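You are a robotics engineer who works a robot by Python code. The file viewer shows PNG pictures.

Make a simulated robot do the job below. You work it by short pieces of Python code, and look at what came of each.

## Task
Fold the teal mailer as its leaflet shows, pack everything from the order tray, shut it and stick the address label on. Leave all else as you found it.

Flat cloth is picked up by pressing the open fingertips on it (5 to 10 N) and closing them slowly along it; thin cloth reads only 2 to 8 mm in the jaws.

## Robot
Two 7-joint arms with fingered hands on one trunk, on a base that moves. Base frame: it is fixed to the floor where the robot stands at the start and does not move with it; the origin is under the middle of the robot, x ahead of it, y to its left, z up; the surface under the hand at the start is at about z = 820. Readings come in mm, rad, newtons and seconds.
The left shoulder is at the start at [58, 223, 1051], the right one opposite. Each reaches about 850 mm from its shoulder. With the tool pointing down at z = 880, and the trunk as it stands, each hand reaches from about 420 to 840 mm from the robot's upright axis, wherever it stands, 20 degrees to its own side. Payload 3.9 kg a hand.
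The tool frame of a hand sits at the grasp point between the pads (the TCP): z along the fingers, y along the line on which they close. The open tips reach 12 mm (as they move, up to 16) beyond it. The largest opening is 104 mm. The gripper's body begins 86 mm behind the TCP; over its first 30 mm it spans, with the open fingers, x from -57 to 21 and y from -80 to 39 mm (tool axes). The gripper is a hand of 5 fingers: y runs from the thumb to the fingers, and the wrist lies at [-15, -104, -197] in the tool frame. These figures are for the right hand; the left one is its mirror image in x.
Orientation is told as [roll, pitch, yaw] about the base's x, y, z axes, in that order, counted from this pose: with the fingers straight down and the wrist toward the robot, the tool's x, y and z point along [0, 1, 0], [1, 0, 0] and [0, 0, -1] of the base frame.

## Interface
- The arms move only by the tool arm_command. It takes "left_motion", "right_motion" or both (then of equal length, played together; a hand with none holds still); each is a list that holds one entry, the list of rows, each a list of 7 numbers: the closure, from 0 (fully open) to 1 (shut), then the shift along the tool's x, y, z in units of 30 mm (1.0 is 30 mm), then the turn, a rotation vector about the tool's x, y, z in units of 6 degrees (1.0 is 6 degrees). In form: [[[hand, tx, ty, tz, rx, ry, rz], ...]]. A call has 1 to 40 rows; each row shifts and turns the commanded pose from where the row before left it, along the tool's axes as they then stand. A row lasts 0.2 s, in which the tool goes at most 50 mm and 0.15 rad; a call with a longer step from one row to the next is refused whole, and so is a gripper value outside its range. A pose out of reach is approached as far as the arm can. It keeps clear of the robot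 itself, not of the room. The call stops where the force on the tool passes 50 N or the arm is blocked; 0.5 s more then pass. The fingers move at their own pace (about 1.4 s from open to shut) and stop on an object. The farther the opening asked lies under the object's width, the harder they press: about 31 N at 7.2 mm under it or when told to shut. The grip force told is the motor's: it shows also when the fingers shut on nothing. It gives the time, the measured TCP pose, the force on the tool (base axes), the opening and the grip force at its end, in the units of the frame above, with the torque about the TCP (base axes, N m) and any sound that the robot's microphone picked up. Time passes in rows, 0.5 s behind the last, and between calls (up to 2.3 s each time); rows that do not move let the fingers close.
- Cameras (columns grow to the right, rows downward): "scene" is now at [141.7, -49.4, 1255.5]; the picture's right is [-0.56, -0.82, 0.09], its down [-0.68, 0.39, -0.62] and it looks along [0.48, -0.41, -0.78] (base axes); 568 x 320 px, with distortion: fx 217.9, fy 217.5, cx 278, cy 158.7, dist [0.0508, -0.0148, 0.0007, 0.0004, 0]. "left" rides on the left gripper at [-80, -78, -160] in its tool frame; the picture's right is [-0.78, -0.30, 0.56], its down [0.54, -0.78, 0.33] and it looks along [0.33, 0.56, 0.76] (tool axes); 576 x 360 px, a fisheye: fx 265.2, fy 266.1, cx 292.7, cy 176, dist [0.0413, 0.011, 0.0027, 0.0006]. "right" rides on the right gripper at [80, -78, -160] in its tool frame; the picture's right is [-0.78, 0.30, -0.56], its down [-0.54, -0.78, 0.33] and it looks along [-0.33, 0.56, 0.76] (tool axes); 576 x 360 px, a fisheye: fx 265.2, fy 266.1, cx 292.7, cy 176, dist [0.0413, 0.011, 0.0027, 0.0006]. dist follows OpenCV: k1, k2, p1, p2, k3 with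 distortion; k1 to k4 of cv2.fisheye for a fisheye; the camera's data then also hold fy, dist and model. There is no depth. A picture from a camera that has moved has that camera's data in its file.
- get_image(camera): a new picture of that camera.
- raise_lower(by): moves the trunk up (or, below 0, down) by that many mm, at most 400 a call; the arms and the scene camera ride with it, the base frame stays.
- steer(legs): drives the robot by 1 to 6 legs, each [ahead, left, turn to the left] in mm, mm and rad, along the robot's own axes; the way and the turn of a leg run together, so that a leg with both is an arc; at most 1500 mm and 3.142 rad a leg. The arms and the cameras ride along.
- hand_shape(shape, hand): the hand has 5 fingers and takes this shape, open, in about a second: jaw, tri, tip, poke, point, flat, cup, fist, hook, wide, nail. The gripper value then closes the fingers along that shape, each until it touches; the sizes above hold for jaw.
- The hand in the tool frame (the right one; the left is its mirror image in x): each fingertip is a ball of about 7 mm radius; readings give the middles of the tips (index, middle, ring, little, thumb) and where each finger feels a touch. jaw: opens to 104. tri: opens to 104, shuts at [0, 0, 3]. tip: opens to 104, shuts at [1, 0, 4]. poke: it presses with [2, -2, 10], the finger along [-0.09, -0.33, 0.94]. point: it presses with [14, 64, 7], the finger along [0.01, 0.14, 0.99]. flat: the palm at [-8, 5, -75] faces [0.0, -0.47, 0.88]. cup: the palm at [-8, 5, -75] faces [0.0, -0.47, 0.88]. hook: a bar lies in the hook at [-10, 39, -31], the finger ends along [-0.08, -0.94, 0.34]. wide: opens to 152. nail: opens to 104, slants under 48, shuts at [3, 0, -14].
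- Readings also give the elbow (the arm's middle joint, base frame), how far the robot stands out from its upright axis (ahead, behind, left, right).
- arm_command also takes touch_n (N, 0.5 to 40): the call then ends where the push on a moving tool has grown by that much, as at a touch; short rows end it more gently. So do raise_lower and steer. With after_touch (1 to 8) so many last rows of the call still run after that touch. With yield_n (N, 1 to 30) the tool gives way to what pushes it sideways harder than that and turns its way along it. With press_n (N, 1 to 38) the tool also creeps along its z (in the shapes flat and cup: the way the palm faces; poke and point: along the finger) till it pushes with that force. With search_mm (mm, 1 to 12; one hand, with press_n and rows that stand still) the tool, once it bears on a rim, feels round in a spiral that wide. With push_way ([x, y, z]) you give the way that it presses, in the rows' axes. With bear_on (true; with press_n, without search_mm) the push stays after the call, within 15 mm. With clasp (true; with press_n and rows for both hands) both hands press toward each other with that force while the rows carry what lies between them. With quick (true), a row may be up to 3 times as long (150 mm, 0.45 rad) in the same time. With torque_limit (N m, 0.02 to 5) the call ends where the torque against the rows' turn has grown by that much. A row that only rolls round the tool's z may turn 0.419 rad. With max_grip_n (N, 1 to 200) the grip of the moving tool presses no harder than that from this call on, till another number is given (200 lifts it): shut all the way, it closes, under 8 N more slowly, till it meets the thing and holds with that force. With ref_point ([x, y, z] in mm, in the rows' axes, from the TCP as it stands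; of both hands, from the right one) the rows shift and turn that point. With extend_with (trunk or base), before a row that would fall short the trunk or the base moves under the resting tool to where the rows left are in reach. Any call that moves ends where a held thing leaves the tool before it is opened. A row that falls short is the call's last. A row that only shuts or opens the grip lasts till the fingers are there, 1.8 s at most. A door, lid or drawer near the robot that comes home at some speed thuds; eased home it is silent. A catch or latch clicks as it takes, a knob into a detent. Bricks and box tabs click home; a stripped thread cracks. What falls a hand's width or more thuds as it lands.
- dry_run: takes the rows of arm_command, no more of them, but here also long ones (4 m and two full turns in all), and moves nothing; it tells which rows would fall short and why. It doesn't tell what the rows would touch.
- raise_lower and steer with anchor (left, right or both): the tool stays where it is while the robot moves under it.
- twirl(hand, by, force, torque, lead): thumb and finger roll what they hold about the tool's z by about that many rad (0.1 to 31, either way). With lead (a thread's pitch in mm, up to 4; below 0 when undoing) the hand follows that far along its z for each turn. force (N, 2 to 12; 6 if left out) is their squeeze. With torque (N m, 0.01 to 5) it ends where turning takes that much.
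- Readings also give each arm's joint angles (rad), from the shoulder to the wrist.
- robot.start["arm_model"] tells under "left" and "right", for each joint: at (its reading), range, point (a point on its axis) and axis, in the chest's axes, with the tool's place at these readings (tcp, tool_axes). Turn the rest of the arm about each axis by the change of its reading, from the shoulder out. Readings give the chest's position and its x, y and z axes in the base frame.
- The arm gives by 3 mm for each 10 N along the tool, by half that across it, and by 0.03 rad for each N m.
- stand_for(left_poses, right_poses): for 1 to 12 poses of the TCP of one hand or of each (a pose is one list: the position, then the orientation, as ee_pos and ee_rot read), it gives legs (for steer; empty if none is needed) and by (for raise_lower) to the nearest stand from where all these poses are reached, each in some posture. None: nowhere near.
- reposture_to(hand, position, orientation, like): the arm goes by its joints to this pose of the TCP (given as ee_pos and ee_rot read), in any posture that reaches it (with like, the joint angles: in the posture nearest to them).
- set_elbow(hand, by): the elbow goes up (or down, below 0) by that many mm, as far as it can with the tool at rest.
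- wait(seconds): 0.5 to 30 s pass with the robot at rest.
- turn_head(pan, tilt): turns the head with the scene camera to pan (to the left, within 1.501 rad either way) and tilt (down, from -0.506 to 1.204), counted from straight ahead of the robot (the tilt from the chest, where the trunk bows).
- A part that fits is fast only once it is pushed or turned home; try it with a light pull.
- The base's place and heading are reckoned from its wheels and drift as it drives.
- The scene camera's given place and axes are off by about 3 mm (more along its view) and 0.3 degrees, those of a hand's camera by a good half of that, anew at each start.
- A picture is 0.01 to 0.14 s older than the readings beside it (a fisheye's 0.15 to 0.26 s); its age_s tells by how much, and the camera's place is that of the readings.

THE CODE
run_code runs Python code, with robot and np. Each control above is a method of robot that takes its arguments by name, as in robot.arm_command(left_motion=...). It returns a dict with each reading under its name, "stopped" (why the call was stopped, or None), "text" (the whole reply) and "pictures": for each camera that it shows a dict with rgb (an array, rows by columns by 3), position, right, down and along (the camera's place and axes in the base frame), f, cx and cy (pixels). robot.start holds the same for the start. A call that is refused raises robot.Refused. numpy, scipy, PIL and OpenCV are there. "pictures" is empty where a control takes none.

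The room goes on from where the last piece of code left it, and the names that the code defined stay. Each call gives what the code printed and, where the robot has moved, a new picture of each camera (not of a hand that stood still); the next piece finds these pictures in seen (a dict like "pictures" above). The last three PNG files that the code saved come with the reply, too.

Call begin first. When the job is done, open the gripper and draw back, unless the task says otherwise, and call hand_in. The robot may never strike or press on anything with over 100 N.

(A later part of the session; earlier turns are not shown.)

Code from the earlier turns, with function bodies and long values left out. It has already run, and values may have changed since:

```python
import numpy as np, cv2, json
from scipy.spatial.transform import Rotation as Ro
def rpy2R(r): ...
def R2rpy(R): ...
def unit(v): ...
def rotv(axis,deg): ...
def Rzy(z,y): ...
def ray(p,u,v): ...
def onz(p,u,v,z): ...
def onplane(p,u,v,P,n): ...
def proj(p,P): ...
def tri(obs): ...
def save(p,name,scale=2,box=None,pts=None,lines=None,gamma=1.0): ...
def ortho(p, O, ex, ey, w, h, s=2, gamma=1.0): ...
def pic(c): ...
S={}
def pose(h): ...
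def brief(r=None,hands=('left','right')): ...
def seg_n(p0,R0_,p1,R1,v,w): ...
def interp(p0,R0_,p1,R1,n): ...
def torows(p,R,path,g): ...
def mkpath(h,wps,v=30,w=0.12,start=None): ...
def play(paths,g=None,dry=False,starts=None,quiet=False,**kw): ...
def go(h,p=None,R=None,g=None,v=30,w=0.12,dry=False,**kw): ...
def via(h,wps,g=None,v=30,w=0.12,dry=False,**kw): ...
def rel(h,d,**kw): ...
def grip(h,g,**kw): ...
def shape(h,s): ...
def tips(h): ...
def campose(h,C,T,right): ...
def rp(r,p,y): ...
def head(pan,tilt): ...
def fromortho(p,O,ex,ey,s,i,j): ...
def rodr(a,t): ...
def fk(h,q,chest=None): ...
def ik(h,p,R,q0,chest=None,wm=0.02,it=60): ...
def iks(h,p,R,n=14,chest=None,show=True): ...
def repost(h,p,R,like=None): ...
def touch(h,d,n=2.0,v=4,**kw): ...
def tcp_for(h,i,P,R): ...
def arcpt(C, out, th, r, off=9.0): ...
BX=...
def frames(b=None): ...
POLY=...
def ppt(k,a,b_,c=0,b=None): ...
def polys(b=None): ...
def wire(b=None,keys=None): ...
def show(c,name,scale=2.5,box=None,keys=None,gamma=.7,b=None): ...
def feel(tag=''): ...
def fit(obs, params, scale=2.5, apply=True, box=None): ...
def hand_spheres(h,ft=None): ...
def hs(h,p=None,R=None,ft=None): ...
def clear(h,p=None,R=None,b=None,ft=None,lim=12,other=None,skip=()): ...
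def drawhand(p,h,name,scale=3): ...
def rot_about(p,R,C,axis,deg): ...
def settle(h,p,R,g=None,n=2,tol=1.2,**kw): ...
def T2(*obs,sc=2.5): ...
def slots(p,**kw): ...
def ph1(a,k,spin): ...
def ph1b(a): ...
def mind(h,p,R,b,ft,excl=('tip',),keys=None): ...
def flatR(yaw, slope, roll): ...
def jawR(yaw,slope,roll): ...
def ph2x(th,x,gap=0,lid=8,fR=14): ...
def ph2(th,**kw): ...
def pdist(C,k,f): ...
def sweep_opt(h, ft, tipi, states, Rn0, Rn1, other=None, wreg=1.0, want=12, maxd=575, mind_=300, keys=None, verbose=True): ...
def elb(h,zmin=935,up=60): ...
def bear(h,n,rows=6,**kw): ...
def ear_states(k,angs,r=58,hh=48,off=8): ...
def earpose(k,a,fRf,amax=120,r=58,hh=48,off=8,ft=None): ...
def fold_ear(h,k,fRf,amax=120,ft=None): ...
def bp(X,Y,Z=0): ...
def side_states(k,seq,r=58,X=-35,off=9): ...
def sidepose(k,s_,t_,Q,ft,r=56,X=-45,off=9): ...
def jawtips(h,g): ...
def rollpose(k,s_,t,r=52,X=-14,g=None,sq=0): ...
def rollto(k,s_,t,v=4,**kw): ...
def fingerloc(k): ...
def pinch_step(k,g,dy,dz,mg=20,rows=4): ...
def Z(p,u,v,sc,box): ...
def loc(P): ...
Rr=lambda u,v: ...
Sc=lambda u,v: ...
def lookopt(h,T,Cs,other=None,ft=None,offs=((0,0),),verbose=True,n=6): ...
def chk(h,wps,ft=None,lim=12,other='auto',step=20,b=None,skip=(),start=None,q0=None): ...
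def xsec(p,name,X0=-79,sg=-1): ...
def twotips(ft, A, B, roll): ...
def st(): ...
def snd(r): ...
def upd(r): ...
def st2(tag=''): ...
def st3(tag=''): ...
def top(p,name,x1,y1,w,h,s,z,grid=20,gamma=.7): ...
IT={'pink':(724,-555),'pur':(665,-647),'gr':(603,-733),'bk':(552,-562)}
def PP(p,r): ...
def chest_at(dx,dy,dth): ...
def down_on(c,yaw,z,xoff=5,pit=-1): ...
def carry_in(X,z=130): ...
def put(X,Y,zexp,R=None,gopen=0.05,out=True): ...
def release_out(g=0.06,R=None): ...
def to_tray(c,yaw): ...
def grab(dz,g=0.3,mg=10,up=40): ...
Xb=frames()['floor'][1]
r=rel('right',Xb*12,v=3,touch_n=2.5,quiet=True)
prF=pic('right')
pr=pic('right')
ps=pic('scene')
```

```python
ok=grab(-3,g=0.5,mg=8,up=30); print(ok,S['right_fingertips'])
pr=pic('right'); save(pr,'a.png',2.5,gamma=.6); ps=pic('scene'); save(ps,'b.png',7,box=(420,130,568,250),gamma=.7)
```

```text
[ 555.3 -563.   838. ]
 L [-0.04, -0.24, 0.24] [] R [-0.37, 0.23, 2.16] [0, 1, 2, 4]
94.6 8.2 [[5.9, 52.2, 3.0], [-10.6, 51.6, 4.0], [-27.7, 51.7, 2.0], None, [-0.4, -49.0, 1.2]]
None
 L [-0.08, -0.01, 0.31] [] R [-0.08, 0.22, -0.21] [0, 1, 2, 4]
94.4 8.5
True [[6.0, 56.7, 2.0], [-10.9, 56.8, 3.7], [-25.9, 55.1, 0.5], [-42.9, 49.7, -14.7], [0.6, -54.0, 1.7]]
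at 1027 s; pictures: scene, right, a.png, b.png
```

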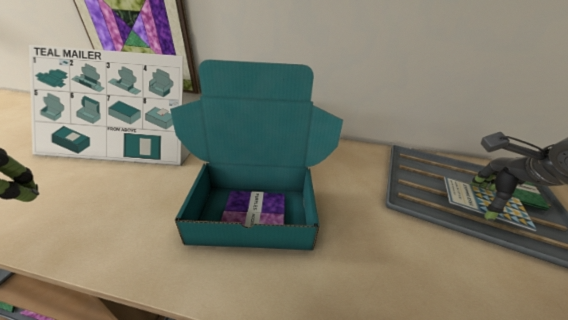

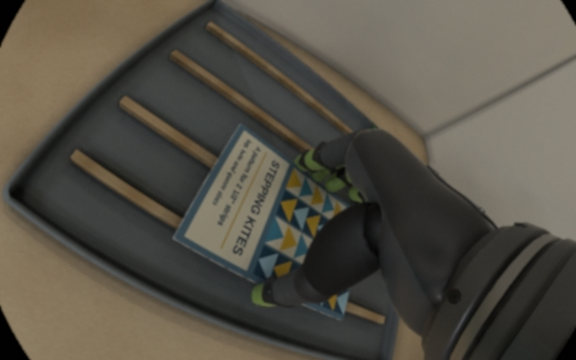

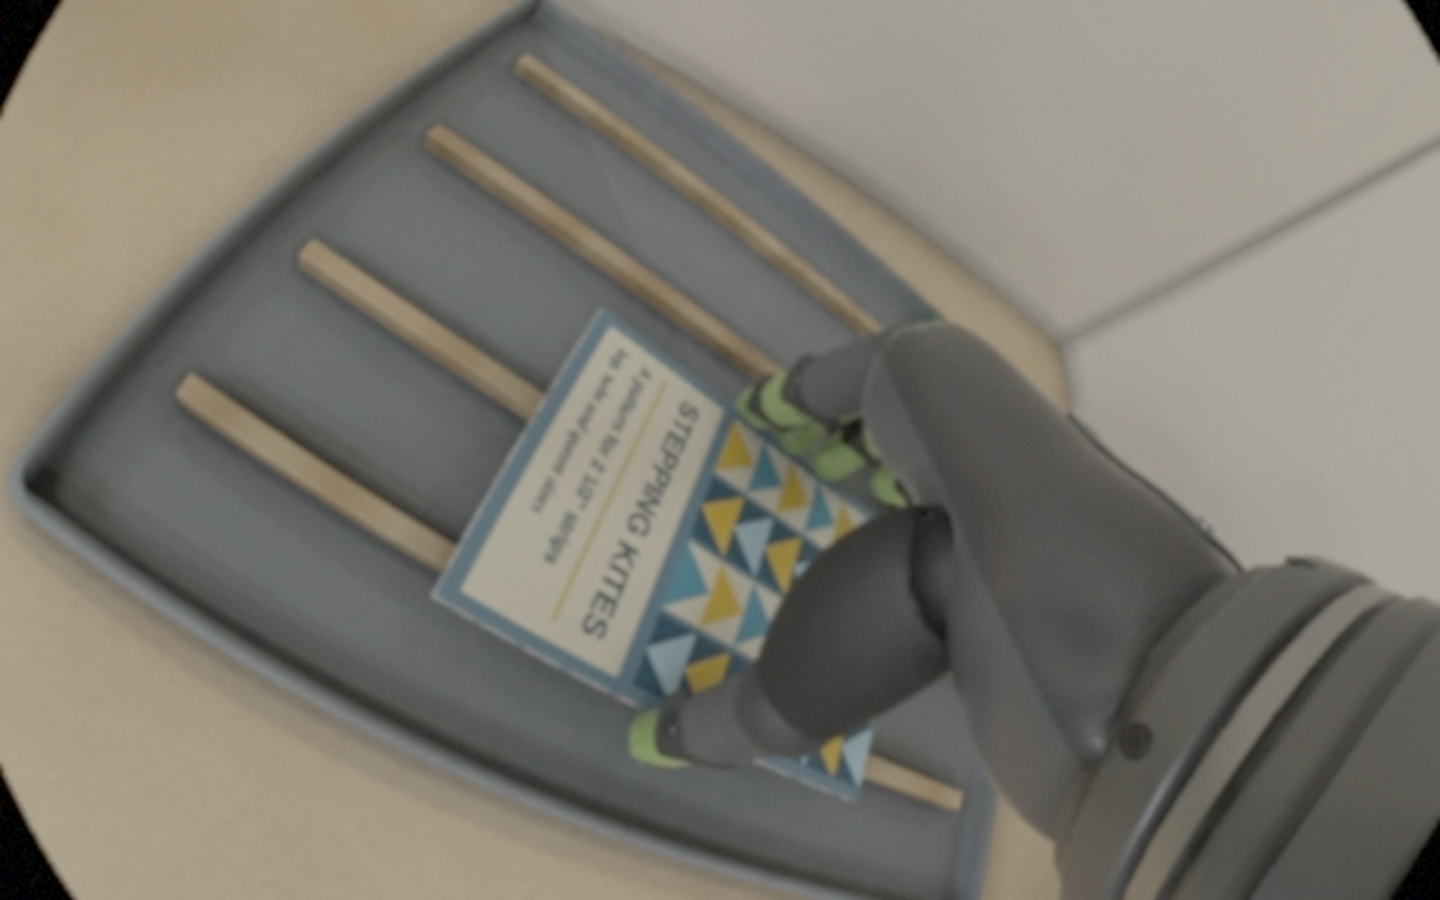

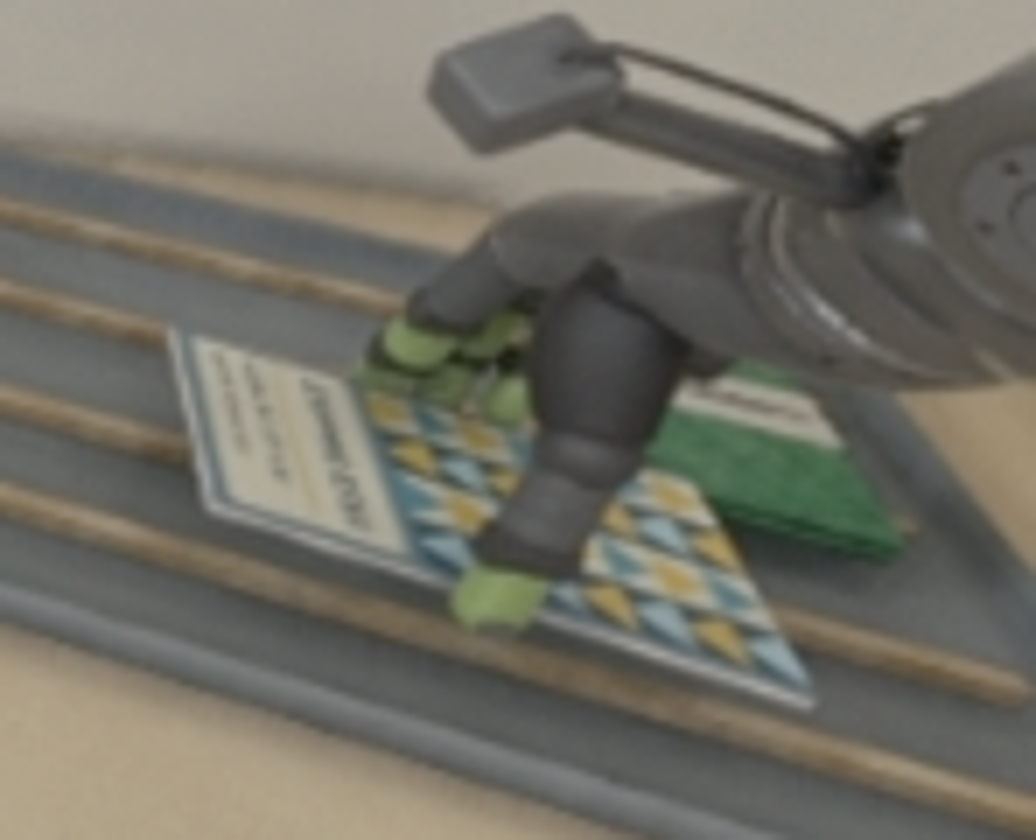

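```python
Rk=rp(0,-0.7,BX['yaw'])
p0,R0_=pose('right')
wps=[(np.array([p0[0]-5,p0[1]+20,930]),R0_),([550,-380,950],rp(0,0,-20)),(bp(-20,-150,125),Rk),(bp(-8,0,115),Rk)]
chk('right',wps,lim=15)
r=via('right',wps,v=20,w=.1,quiet=True); print(r['stopped'],S['right_elbow'])
print(clear('right',bp(-1,3,22),Rk,lim=15))
ok=put(-1,3,22,R=Rk)
pr=show('right','a.png',2.5,keys=['floor']); pl=pic('left'); save(pl,'b.png',5,box=(240,0,440,180),gamma=.55)
```

```text
n 31 ik worst 0.0 margin 0.33 elbow zmin 1002 end elbow [ 415. -338. 1130.]
None [397.5, -335.1, 1161.1]
floor:tip4 10,tip1 11,tip0 12,tip2 14 | F:thumb 10 | table:tip4 11
STOPPED stopped in row 1 (right hand): the held thing left the tool; the commanded pose is now the measured one
1 None [-2.8  4.2 40.5] [420.2, -323.9, 1131.3]
 L [-0.09, -0.65, 0.11] [] R [0.02, 0.32, 2.17] [1]
2 True [-2.9  4.2 29.3] [415.8, -325.7, 1123.7]
at 1042 s; pictures: scene, right, a.png, b.png
```

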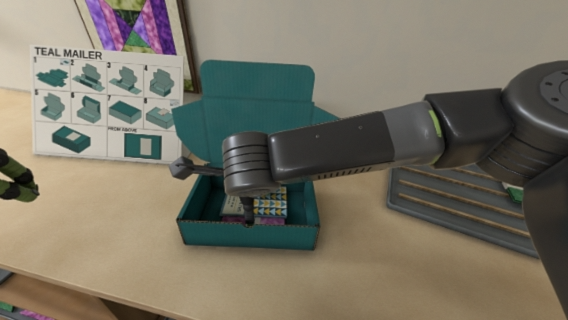

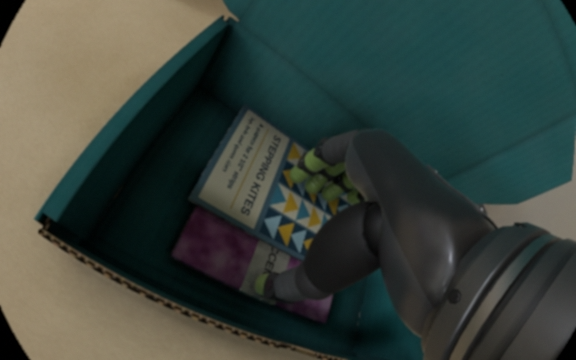

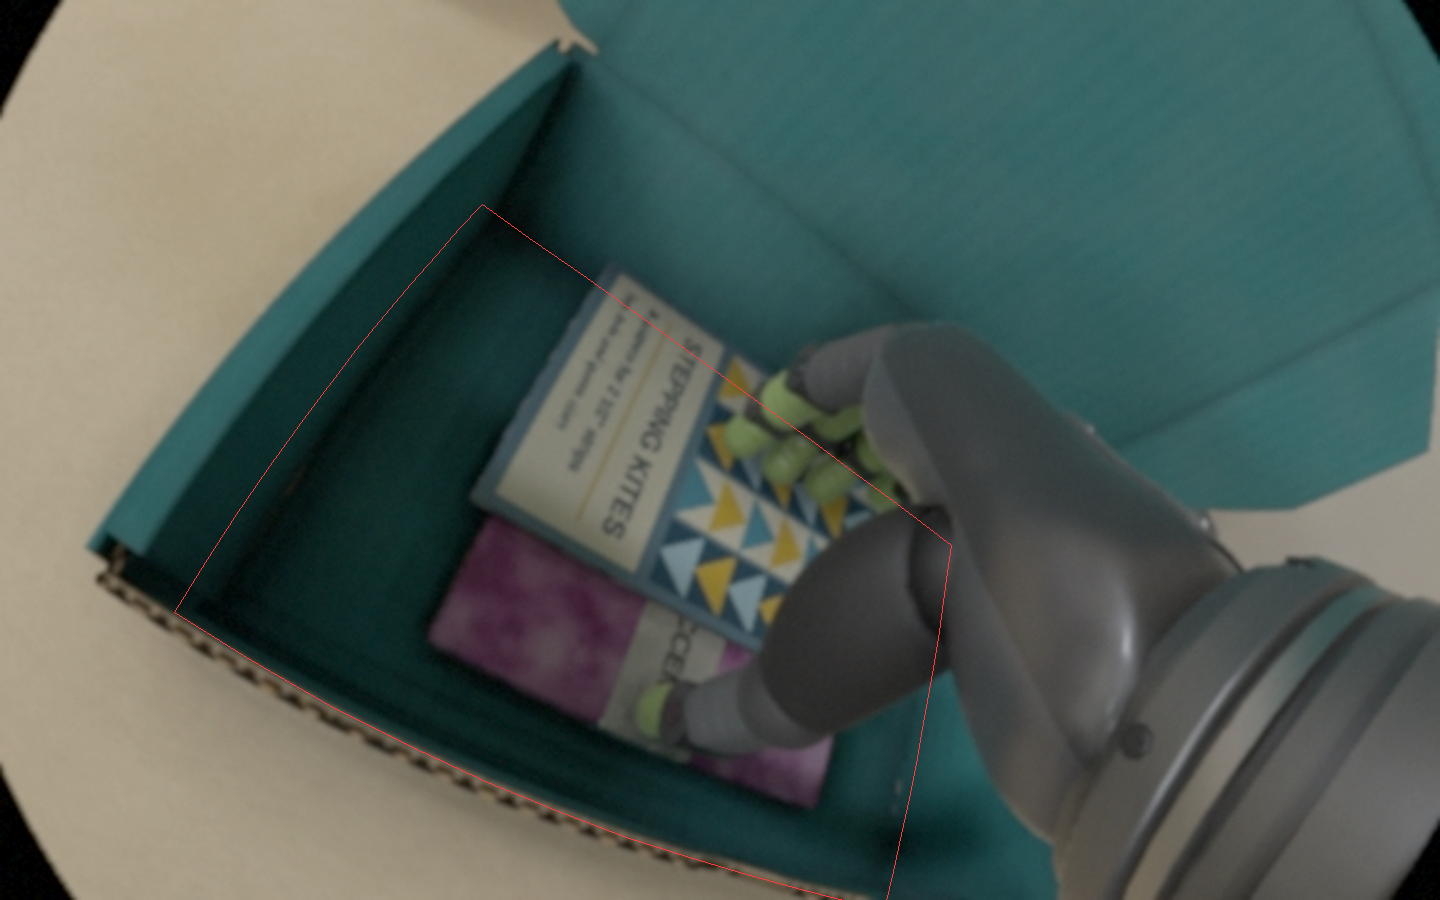

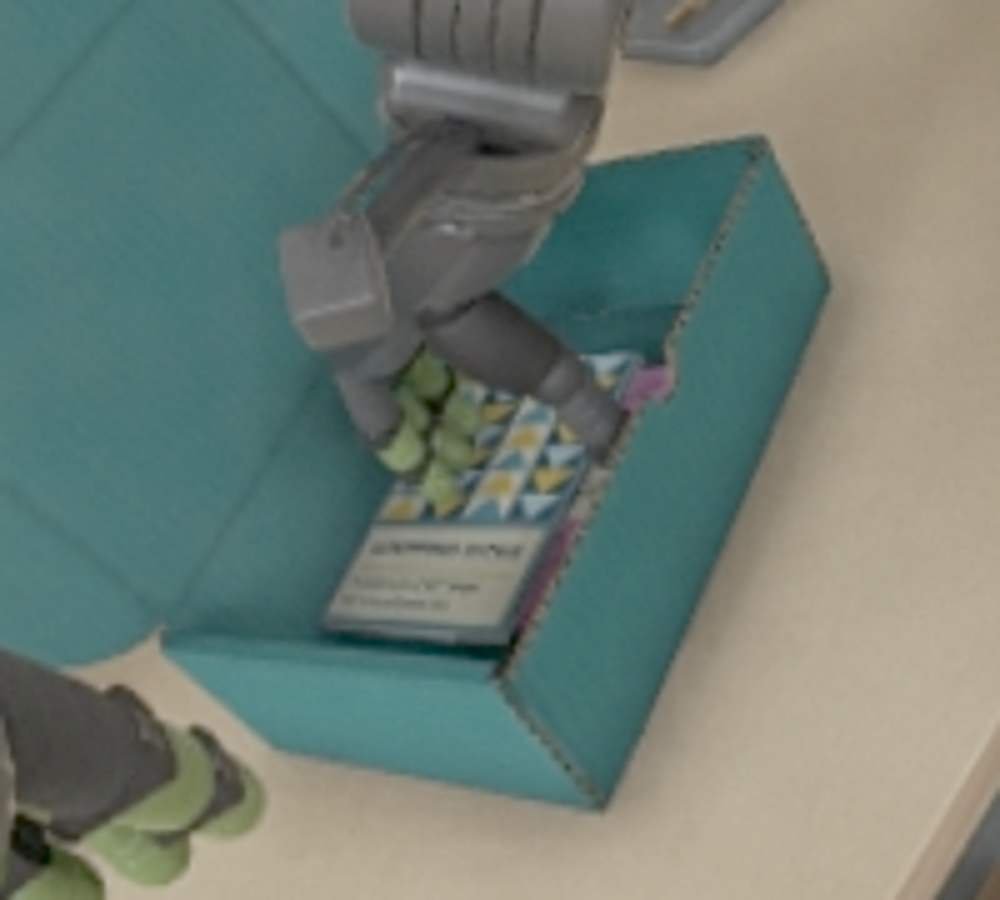

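```python
rel('right',[0,0,20],v=6,quiet=True); go('right',bp(-10,0,130),Rk,v=15,quiet=True)
pr=pic('right'); save(pr,'a.png',2.5,gamma=.55)
grip('right',0.06,quiet=True)
IT['gr']=(606,-741)
r=via('right',[(bp(-30,-170,150),rp(0,0,-15)),([560,-420,965],rp(0,0,-25)),(np.array([*IT['gr'],915]),rp(0,-1,-34.5))],v=28,w=.12,quiet=True); print(r['stopped'],S['right_elbow'])
settle('right',np.array([*IT['gr'],915]),rp(0,-1,-34.5))
prG=pic('right'); save(prG,'b.png',2.5,gamma=.7); top(prG,'c.png',740,-620,260,260,4,847,grid=20)
```

```text
None [252.6, -550.9, 1048.4]
at 1054 s; pictures: scene, right, a.png, b.png, c.png
```

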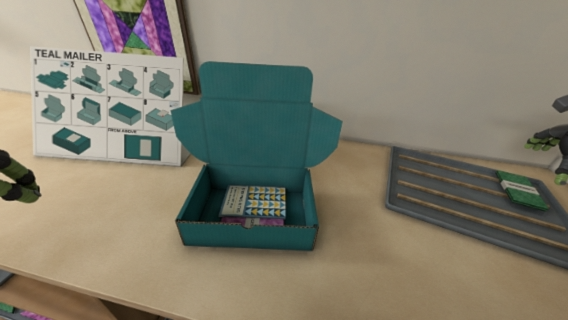

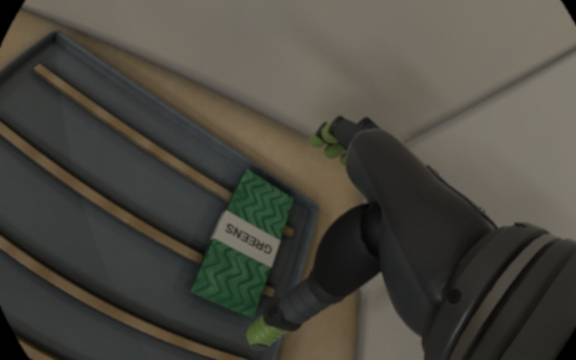

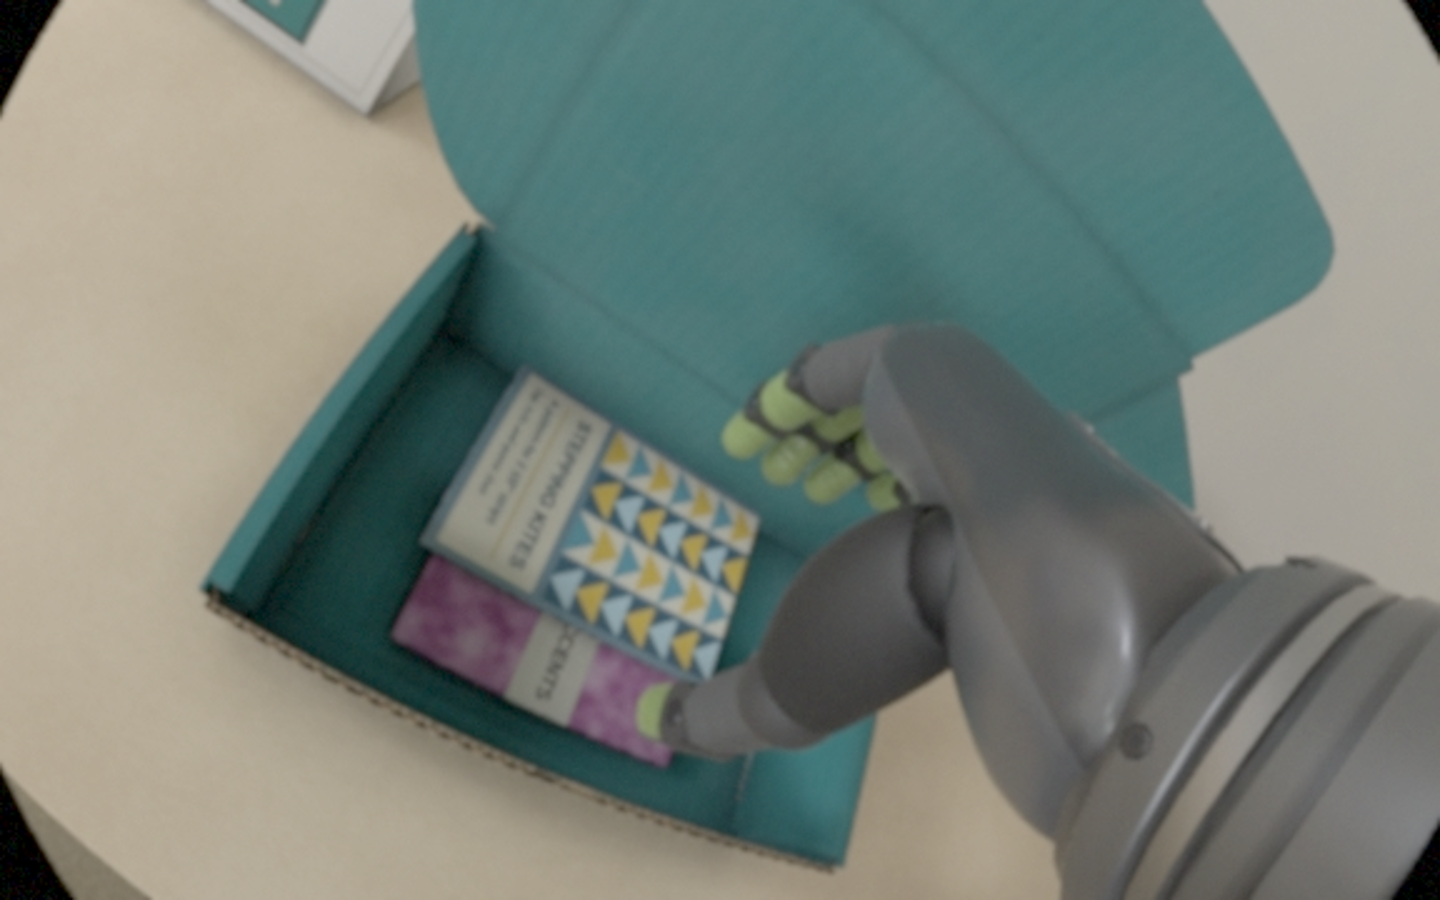

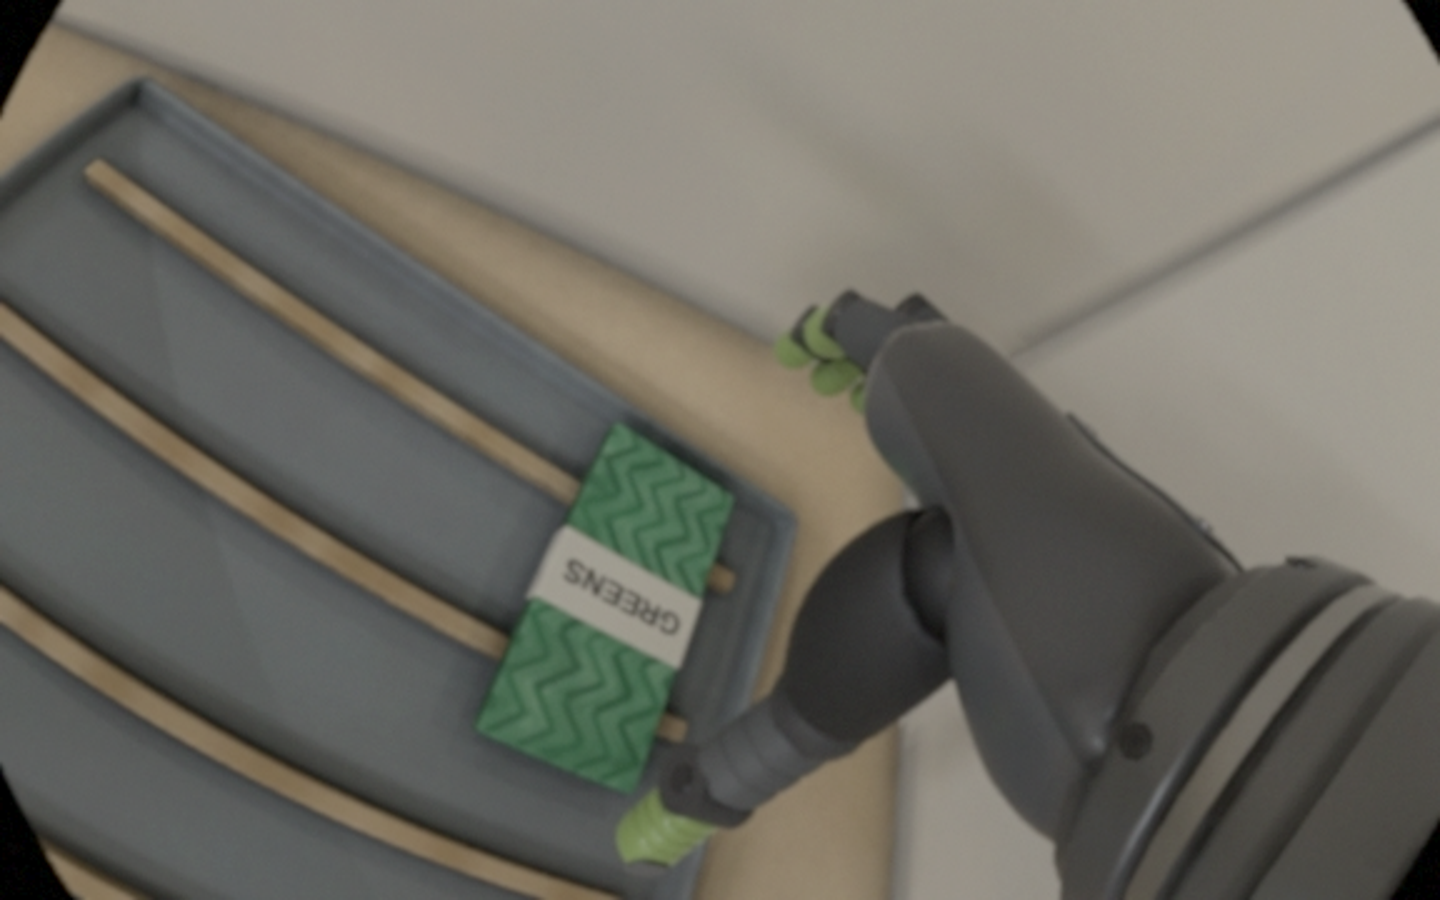

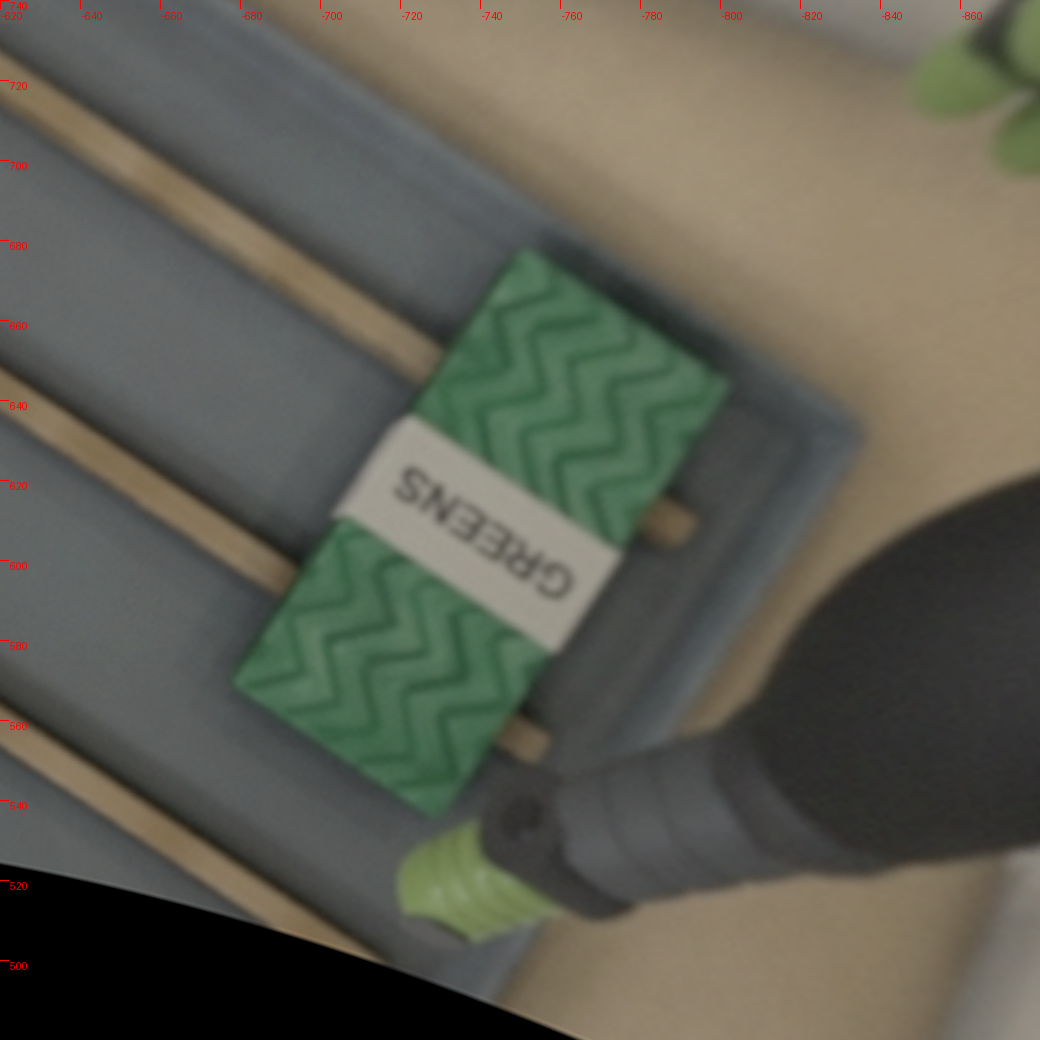

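```python
IT['gr']=(606.7,-739.8)
pg,Rg=down_on(IT['gr'],-34,837)
pr=pic('right'); save(pr,'a.png',2,gamma=.6)
dz=835.5-pose('right')[0][2]
if grab(dz):
    pr=pic('right'); save(pr,'b.png',2,gamma=.6)
    r=via('right',carry_in(5),v=22,w=.1,quiet=True); print(r['stopped'])
    if not r['stopped']: put(12,0,24)
pr=pic('right'); save(pr,'c.png',2.5,gamma=.55)
```

```text
stopped None
 L [0.09, 0.2, -0.1] [] R [0.08, 0.0, 0.11] []
[ 610.8 -737.8  836.6] [ 609.5 -735.7  837. ] [236.0, -557.1, 1022.4]
[ 609.8 -735.9  834.9]
 L [-0.25, -0.17, -0.24] [] R [0.62, 0.15, 3.47] [0, 1, 2, 4]
129.1 10.0 [[6.1, 67.3, -6.9], [-11.0, 67.4, -3.4], [-27.5, 67.0, -6.9], None, [-0.2, -65.7, -8.8]]
None
 L [-0.15, -0.07, 0.07] [] R [-0.24, 0.01, -0.4] [0, 1, 2, 4]
129.6 10.3
None
1 None [12.9  0.7 40. ] [417.2, -391.6, 1062.8]
 L [0.09, 0.21, -0.16] [] R [0.17, -0.02, 1.03] [0, 1, 2, 4]
2 True [12.1  0.3 24.4] [420.8, -394.5, 1051.8]
at 1079 s; pictures: scene, right, a.png, b.png, c.png
```

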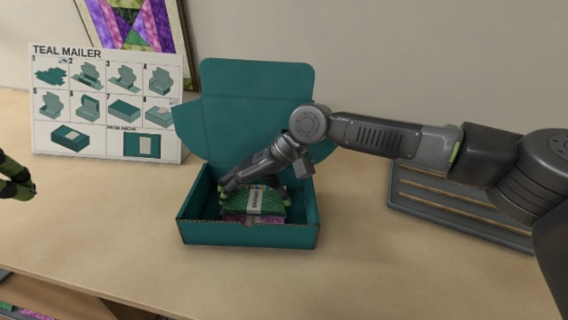

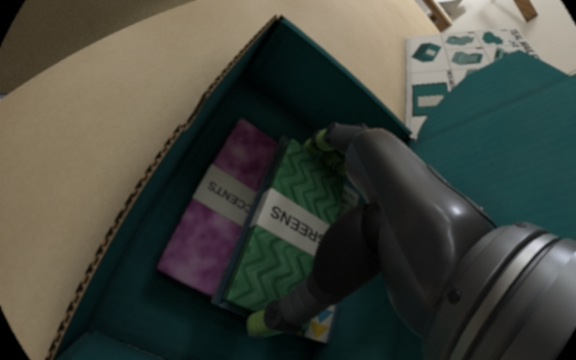

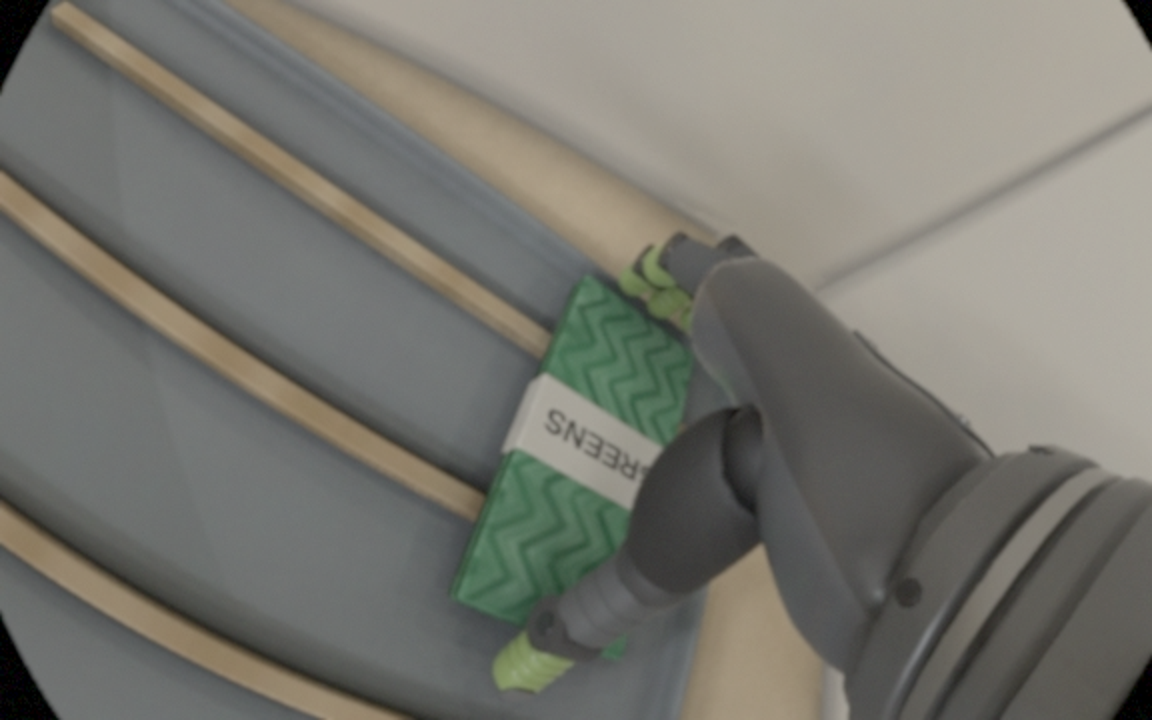

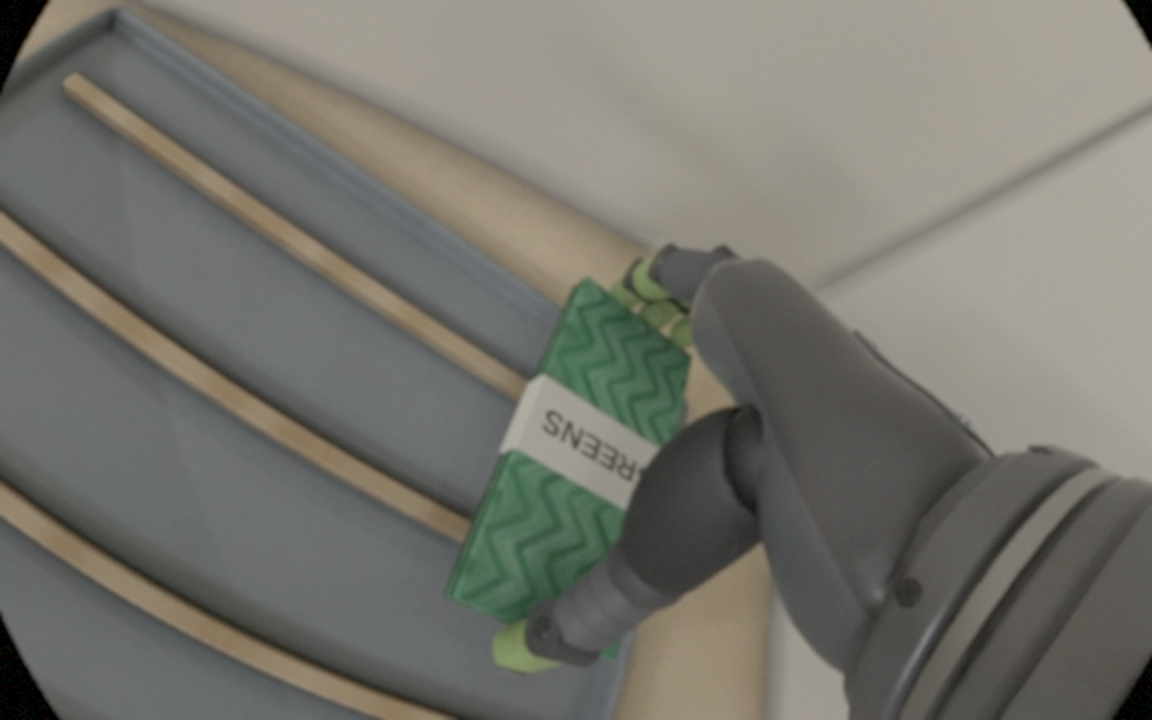

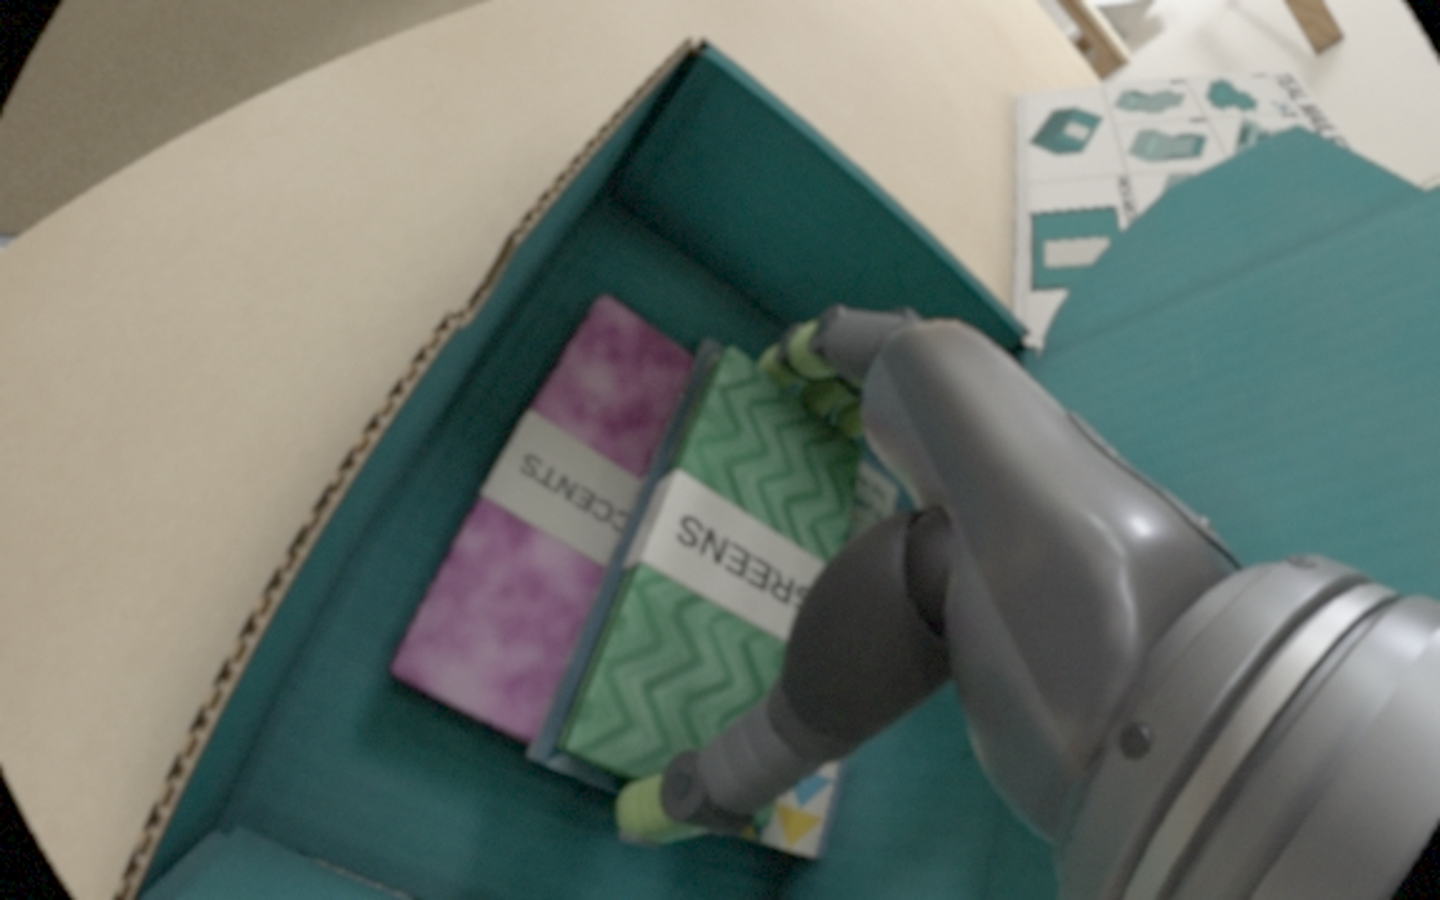

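```python
release_out()
pr=pic('right'); save(pr,'a.png',2.5,gamma=.55)
go('right',bp(-60,-230,230),rp(0,0,45),v=25,quiet=True); shape('right','jaw')
r=upd(robot.raise_lower(by=100)); print(r['stopped'],S['chest position'],pose('right')[0],pose('left')[0])
head(-0.4,0.5)
ps=pic('scene'); save(ps,'b.png',2.5,gamma=.8)
```

```text
L [0.15, 0.07, -0.27] [] R [0.17, 0.03, -0.07] []
None [52.0, -25.4, 1103.3] [ 503.3 -266.  1151. ] [ 451.2  249.7 1116.3]
at 1093 s; pictures: scene, right, left, a.png, b.png
```

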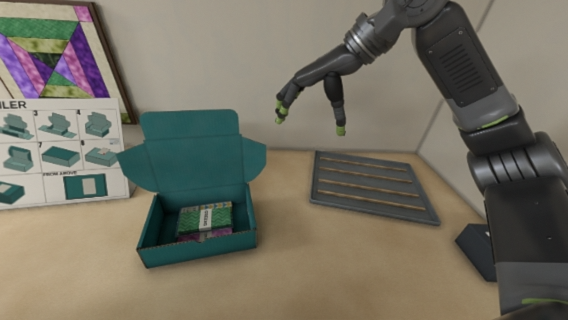

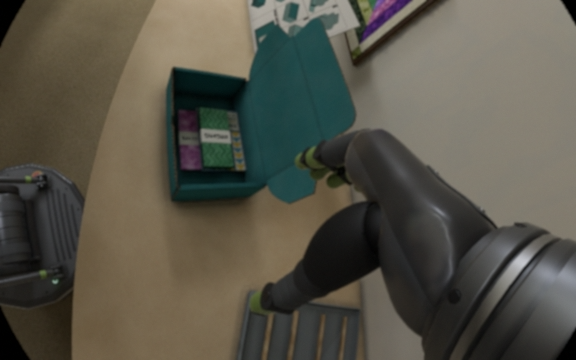

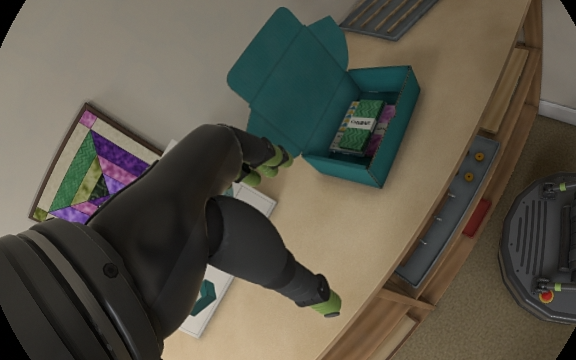

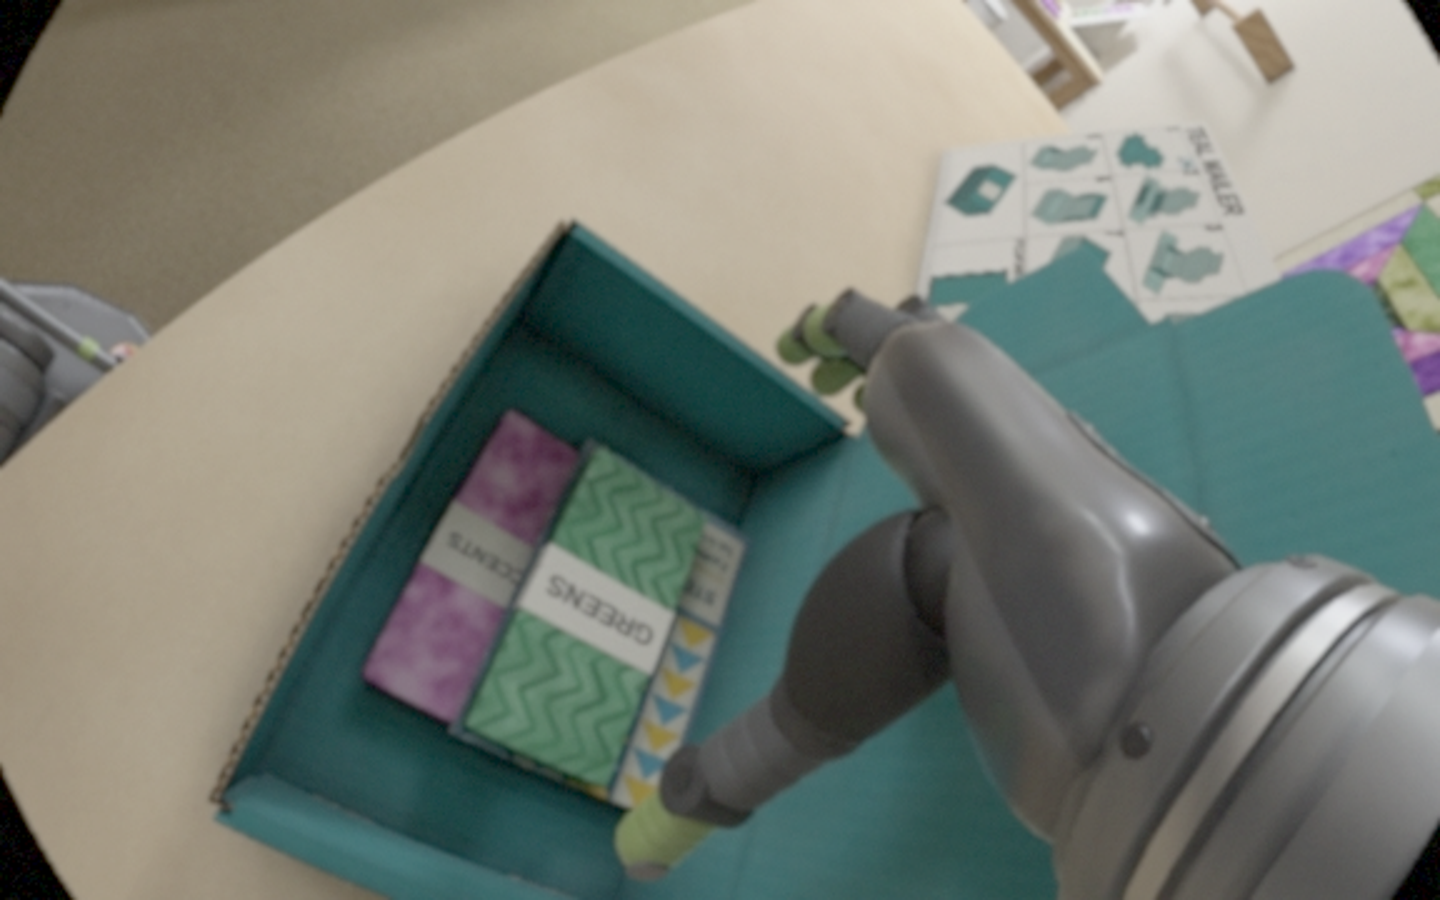

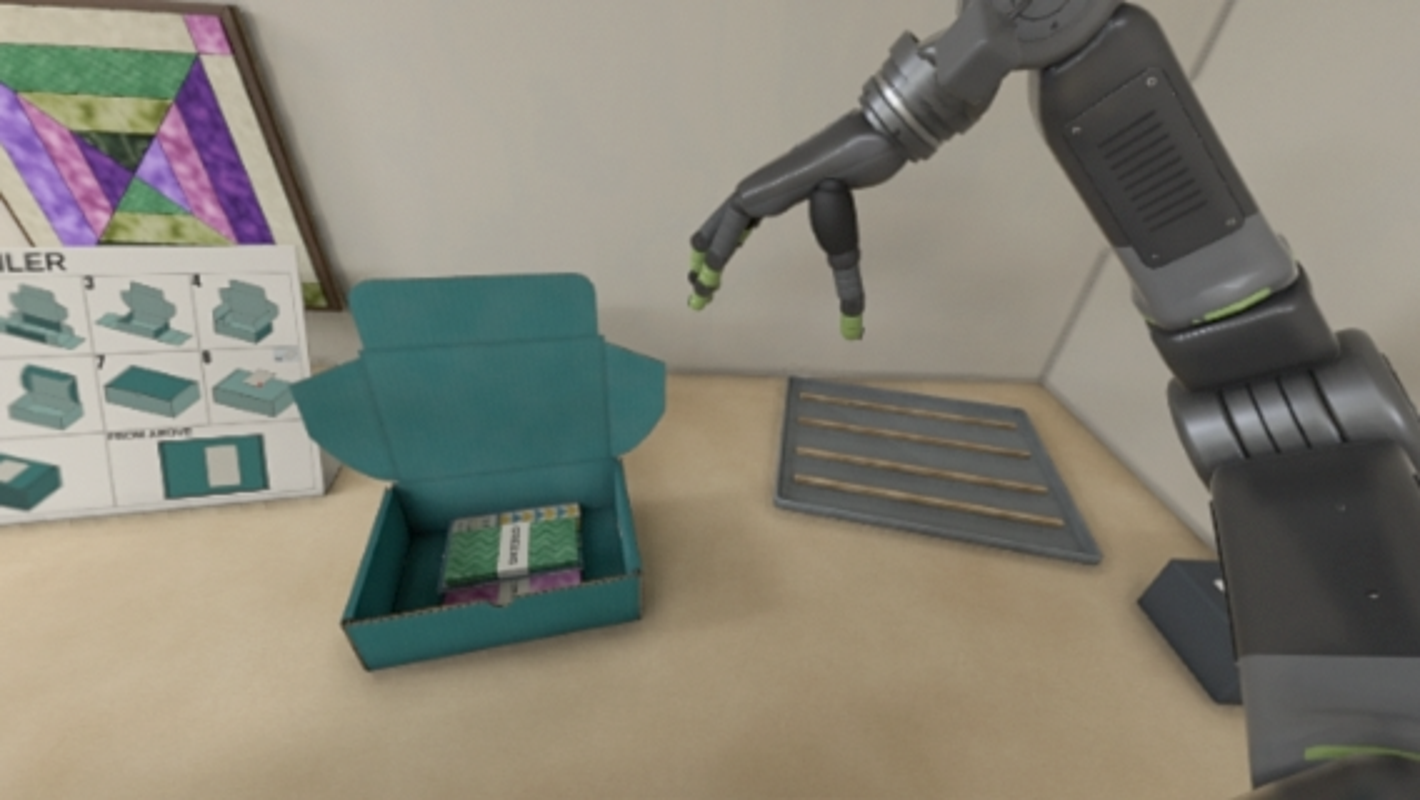

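```python
shape('right','point'); shape('left','point'); FPR=np.array(S['right_fingertips']); FPL=np.array(S['left_fingertips']); print(FPR,FPL)
def static_opt(h,ft,tipi,T,bs,R0s,others=(),want=14,n=500,seed=0,spread=0.5,zmin=990,pref=None,top=4):
    rng=np.random.default_rng(seed); C0,r,nm=hand_spheres(h,ft); ft=np.array(ft); fn='thumb' if tipi==4 else 'f%d'%tipi
    near=np.linalg.norm(C0-ft[tipi],axis=1); W=np.array([-3 if k=='tip%d'%tipi else min(want,0.25*d-3) if k==fn else want for k,d in zip(nm,near)])
    F=[frames(b) for b in bs]; out=[]
    for i in range(n):
        Q=Ro.from_rotvec(rng.normal(size=3)*spread).as_matrix()@R0s[i%len(R0s)]; p=T-Q@ft[tipi]; C=p+C0@Q.T
        c=sum((np.maximum(0,W-(pdist(C,k,f)-r-1))**2).sum() for f in F for k in POLY)+(np.maximum(0,25-(C[:,2]-r-821))**2).sum()
        for o in others: c+=(np.maximum(0,25-(np.linalg.norm(C[:,None]-o[0][None],axis=2)-r[:,None]-o[1][None]).min(1))**2).sum()
        if pref: c+=pref(Q)
        out.append((c,p,Q))
    out.sort(key=lambda o:o[0]); res=[]
    for c,p,Q in out[:40]:
        q,e,mg,pts=ik(h,p,Q,S[h+'_joint angles'],it=50)
        res.append((c+e*30+200*max(0,.45-mg)+10*np.abs(q-S[h+'_joint angles']).max(),c,e,mg,p,Q,pts[3],np.linalg.norm(pts[5]-pts[1])))
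    res.sort(key=lambda o:o[0])
    for o in res[:top]: print('%.0f c %.0f ik %.0f mg %.2f'%o[:4],o[4].round(),np.degrees(R2rpy(o[5])).round(),'z',o[5][:,2].round(2),'elb',o[6].round(),'D %.0f'%o[7])
    return res
Rr=rp(0,-25,10)
fst=[(ppt('fF',54,-35,-8.5,dict(BX,fF=a)),dict(BX,fF=a)) for a in (0,20,40,60,80,95,110)]
q=np.array(S['right_joint angles']); othr=[]
for T,b in fst:
    p=T-Rr@FPR[0]; q,e,mg,pts=ik('right',p,Rr,q); othr.append(hs('right',p,Rr,FPR)); print(b['fF'],T.round(),'ik %.0f %.2f'%(e,mg),pts[3].round(),clear('right',p,Rr,b,FPR,lim=8))
Ts=ppt('lid',138,88,8.5)
res=static_opt('left',FPL,0,Ts,[b for _,b in fst[::2]],[rp(0,-60,-50),rp(-30,-50,-40),rp(0,-80,-45)],others=othr[::2],n=600)
```

```text
[[ 13.8  62.2   0.8]
 [ -9.3  -7.  -57. ]
 [-25.1  -9.7 -62.5]
 [-37.   -9.8 -66.6]
 [ 17.   29.8 -27.2]] [[-14.5  66.9  -1.9]
 [ 10.5  -7.2 -55.2]
 [ 24.8 -10.  -58. ]
 [ 36.7 -10.5 -60.7]
 [-18.   33.2 -26.9]]
0 [ 714. -105. 1110.] ik 0 0.70 [ 362. -429. 1116.] fF:f0 -8,tip0 0
20 [ 696. -101. 1112.] ik 0 0.64 [ 356. -436. 1129.] fF:f0 -3,tip0 0
40 [ 678.  -98. 1108.] ik 0 0.57 [ 351. -442. 1136.] fF:tip0 0,f0 2
60 [ 662.  -95. 1098.] ik 0 0.50 [ 347. -446. 1139.] fF:tip0 1,f0 7
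80 [ 651.  -93. 1083.] ik 0 0.44 [ 345. -450. 1136.] fF:tip0 1
95 [ 646.  -92. 1069.] ik 0 0.41 [ 345. -451. 1130.] fF:tip0 1
110 [ 645.  -92. 1055.] ik 0 0.40 [ 345. -452. 1122.] fF:tip0 0
9 c 0 ik 0 mg 0.58 [650.  16. 999.] [-98. -20.   1.] z [-0.02 -0.99  0.13] elb [276. 255. 834.] D 503
13 c 0 ik 0 mg 0.62 [667.   7. 982.] [-86. -38.  18.] z [ 0.35 -0.93 -0.06] elb [256. 263. 822.] D 475
13 c 1 ik 0 mg 0.84 [666.  25. 982.] [-64. -40.   1.] z [ 0.3  -0.89 -0.34] elb [280. 330. 864.] D 463
14 c 3 ik 0 mg 0.69 [666.  22. 982.] [-74. -40.   2.] z [ 0.21 -0.95 -0.21] elb [277. 286. 843.] D 487
at 1098 s; pictures: scene, left
```

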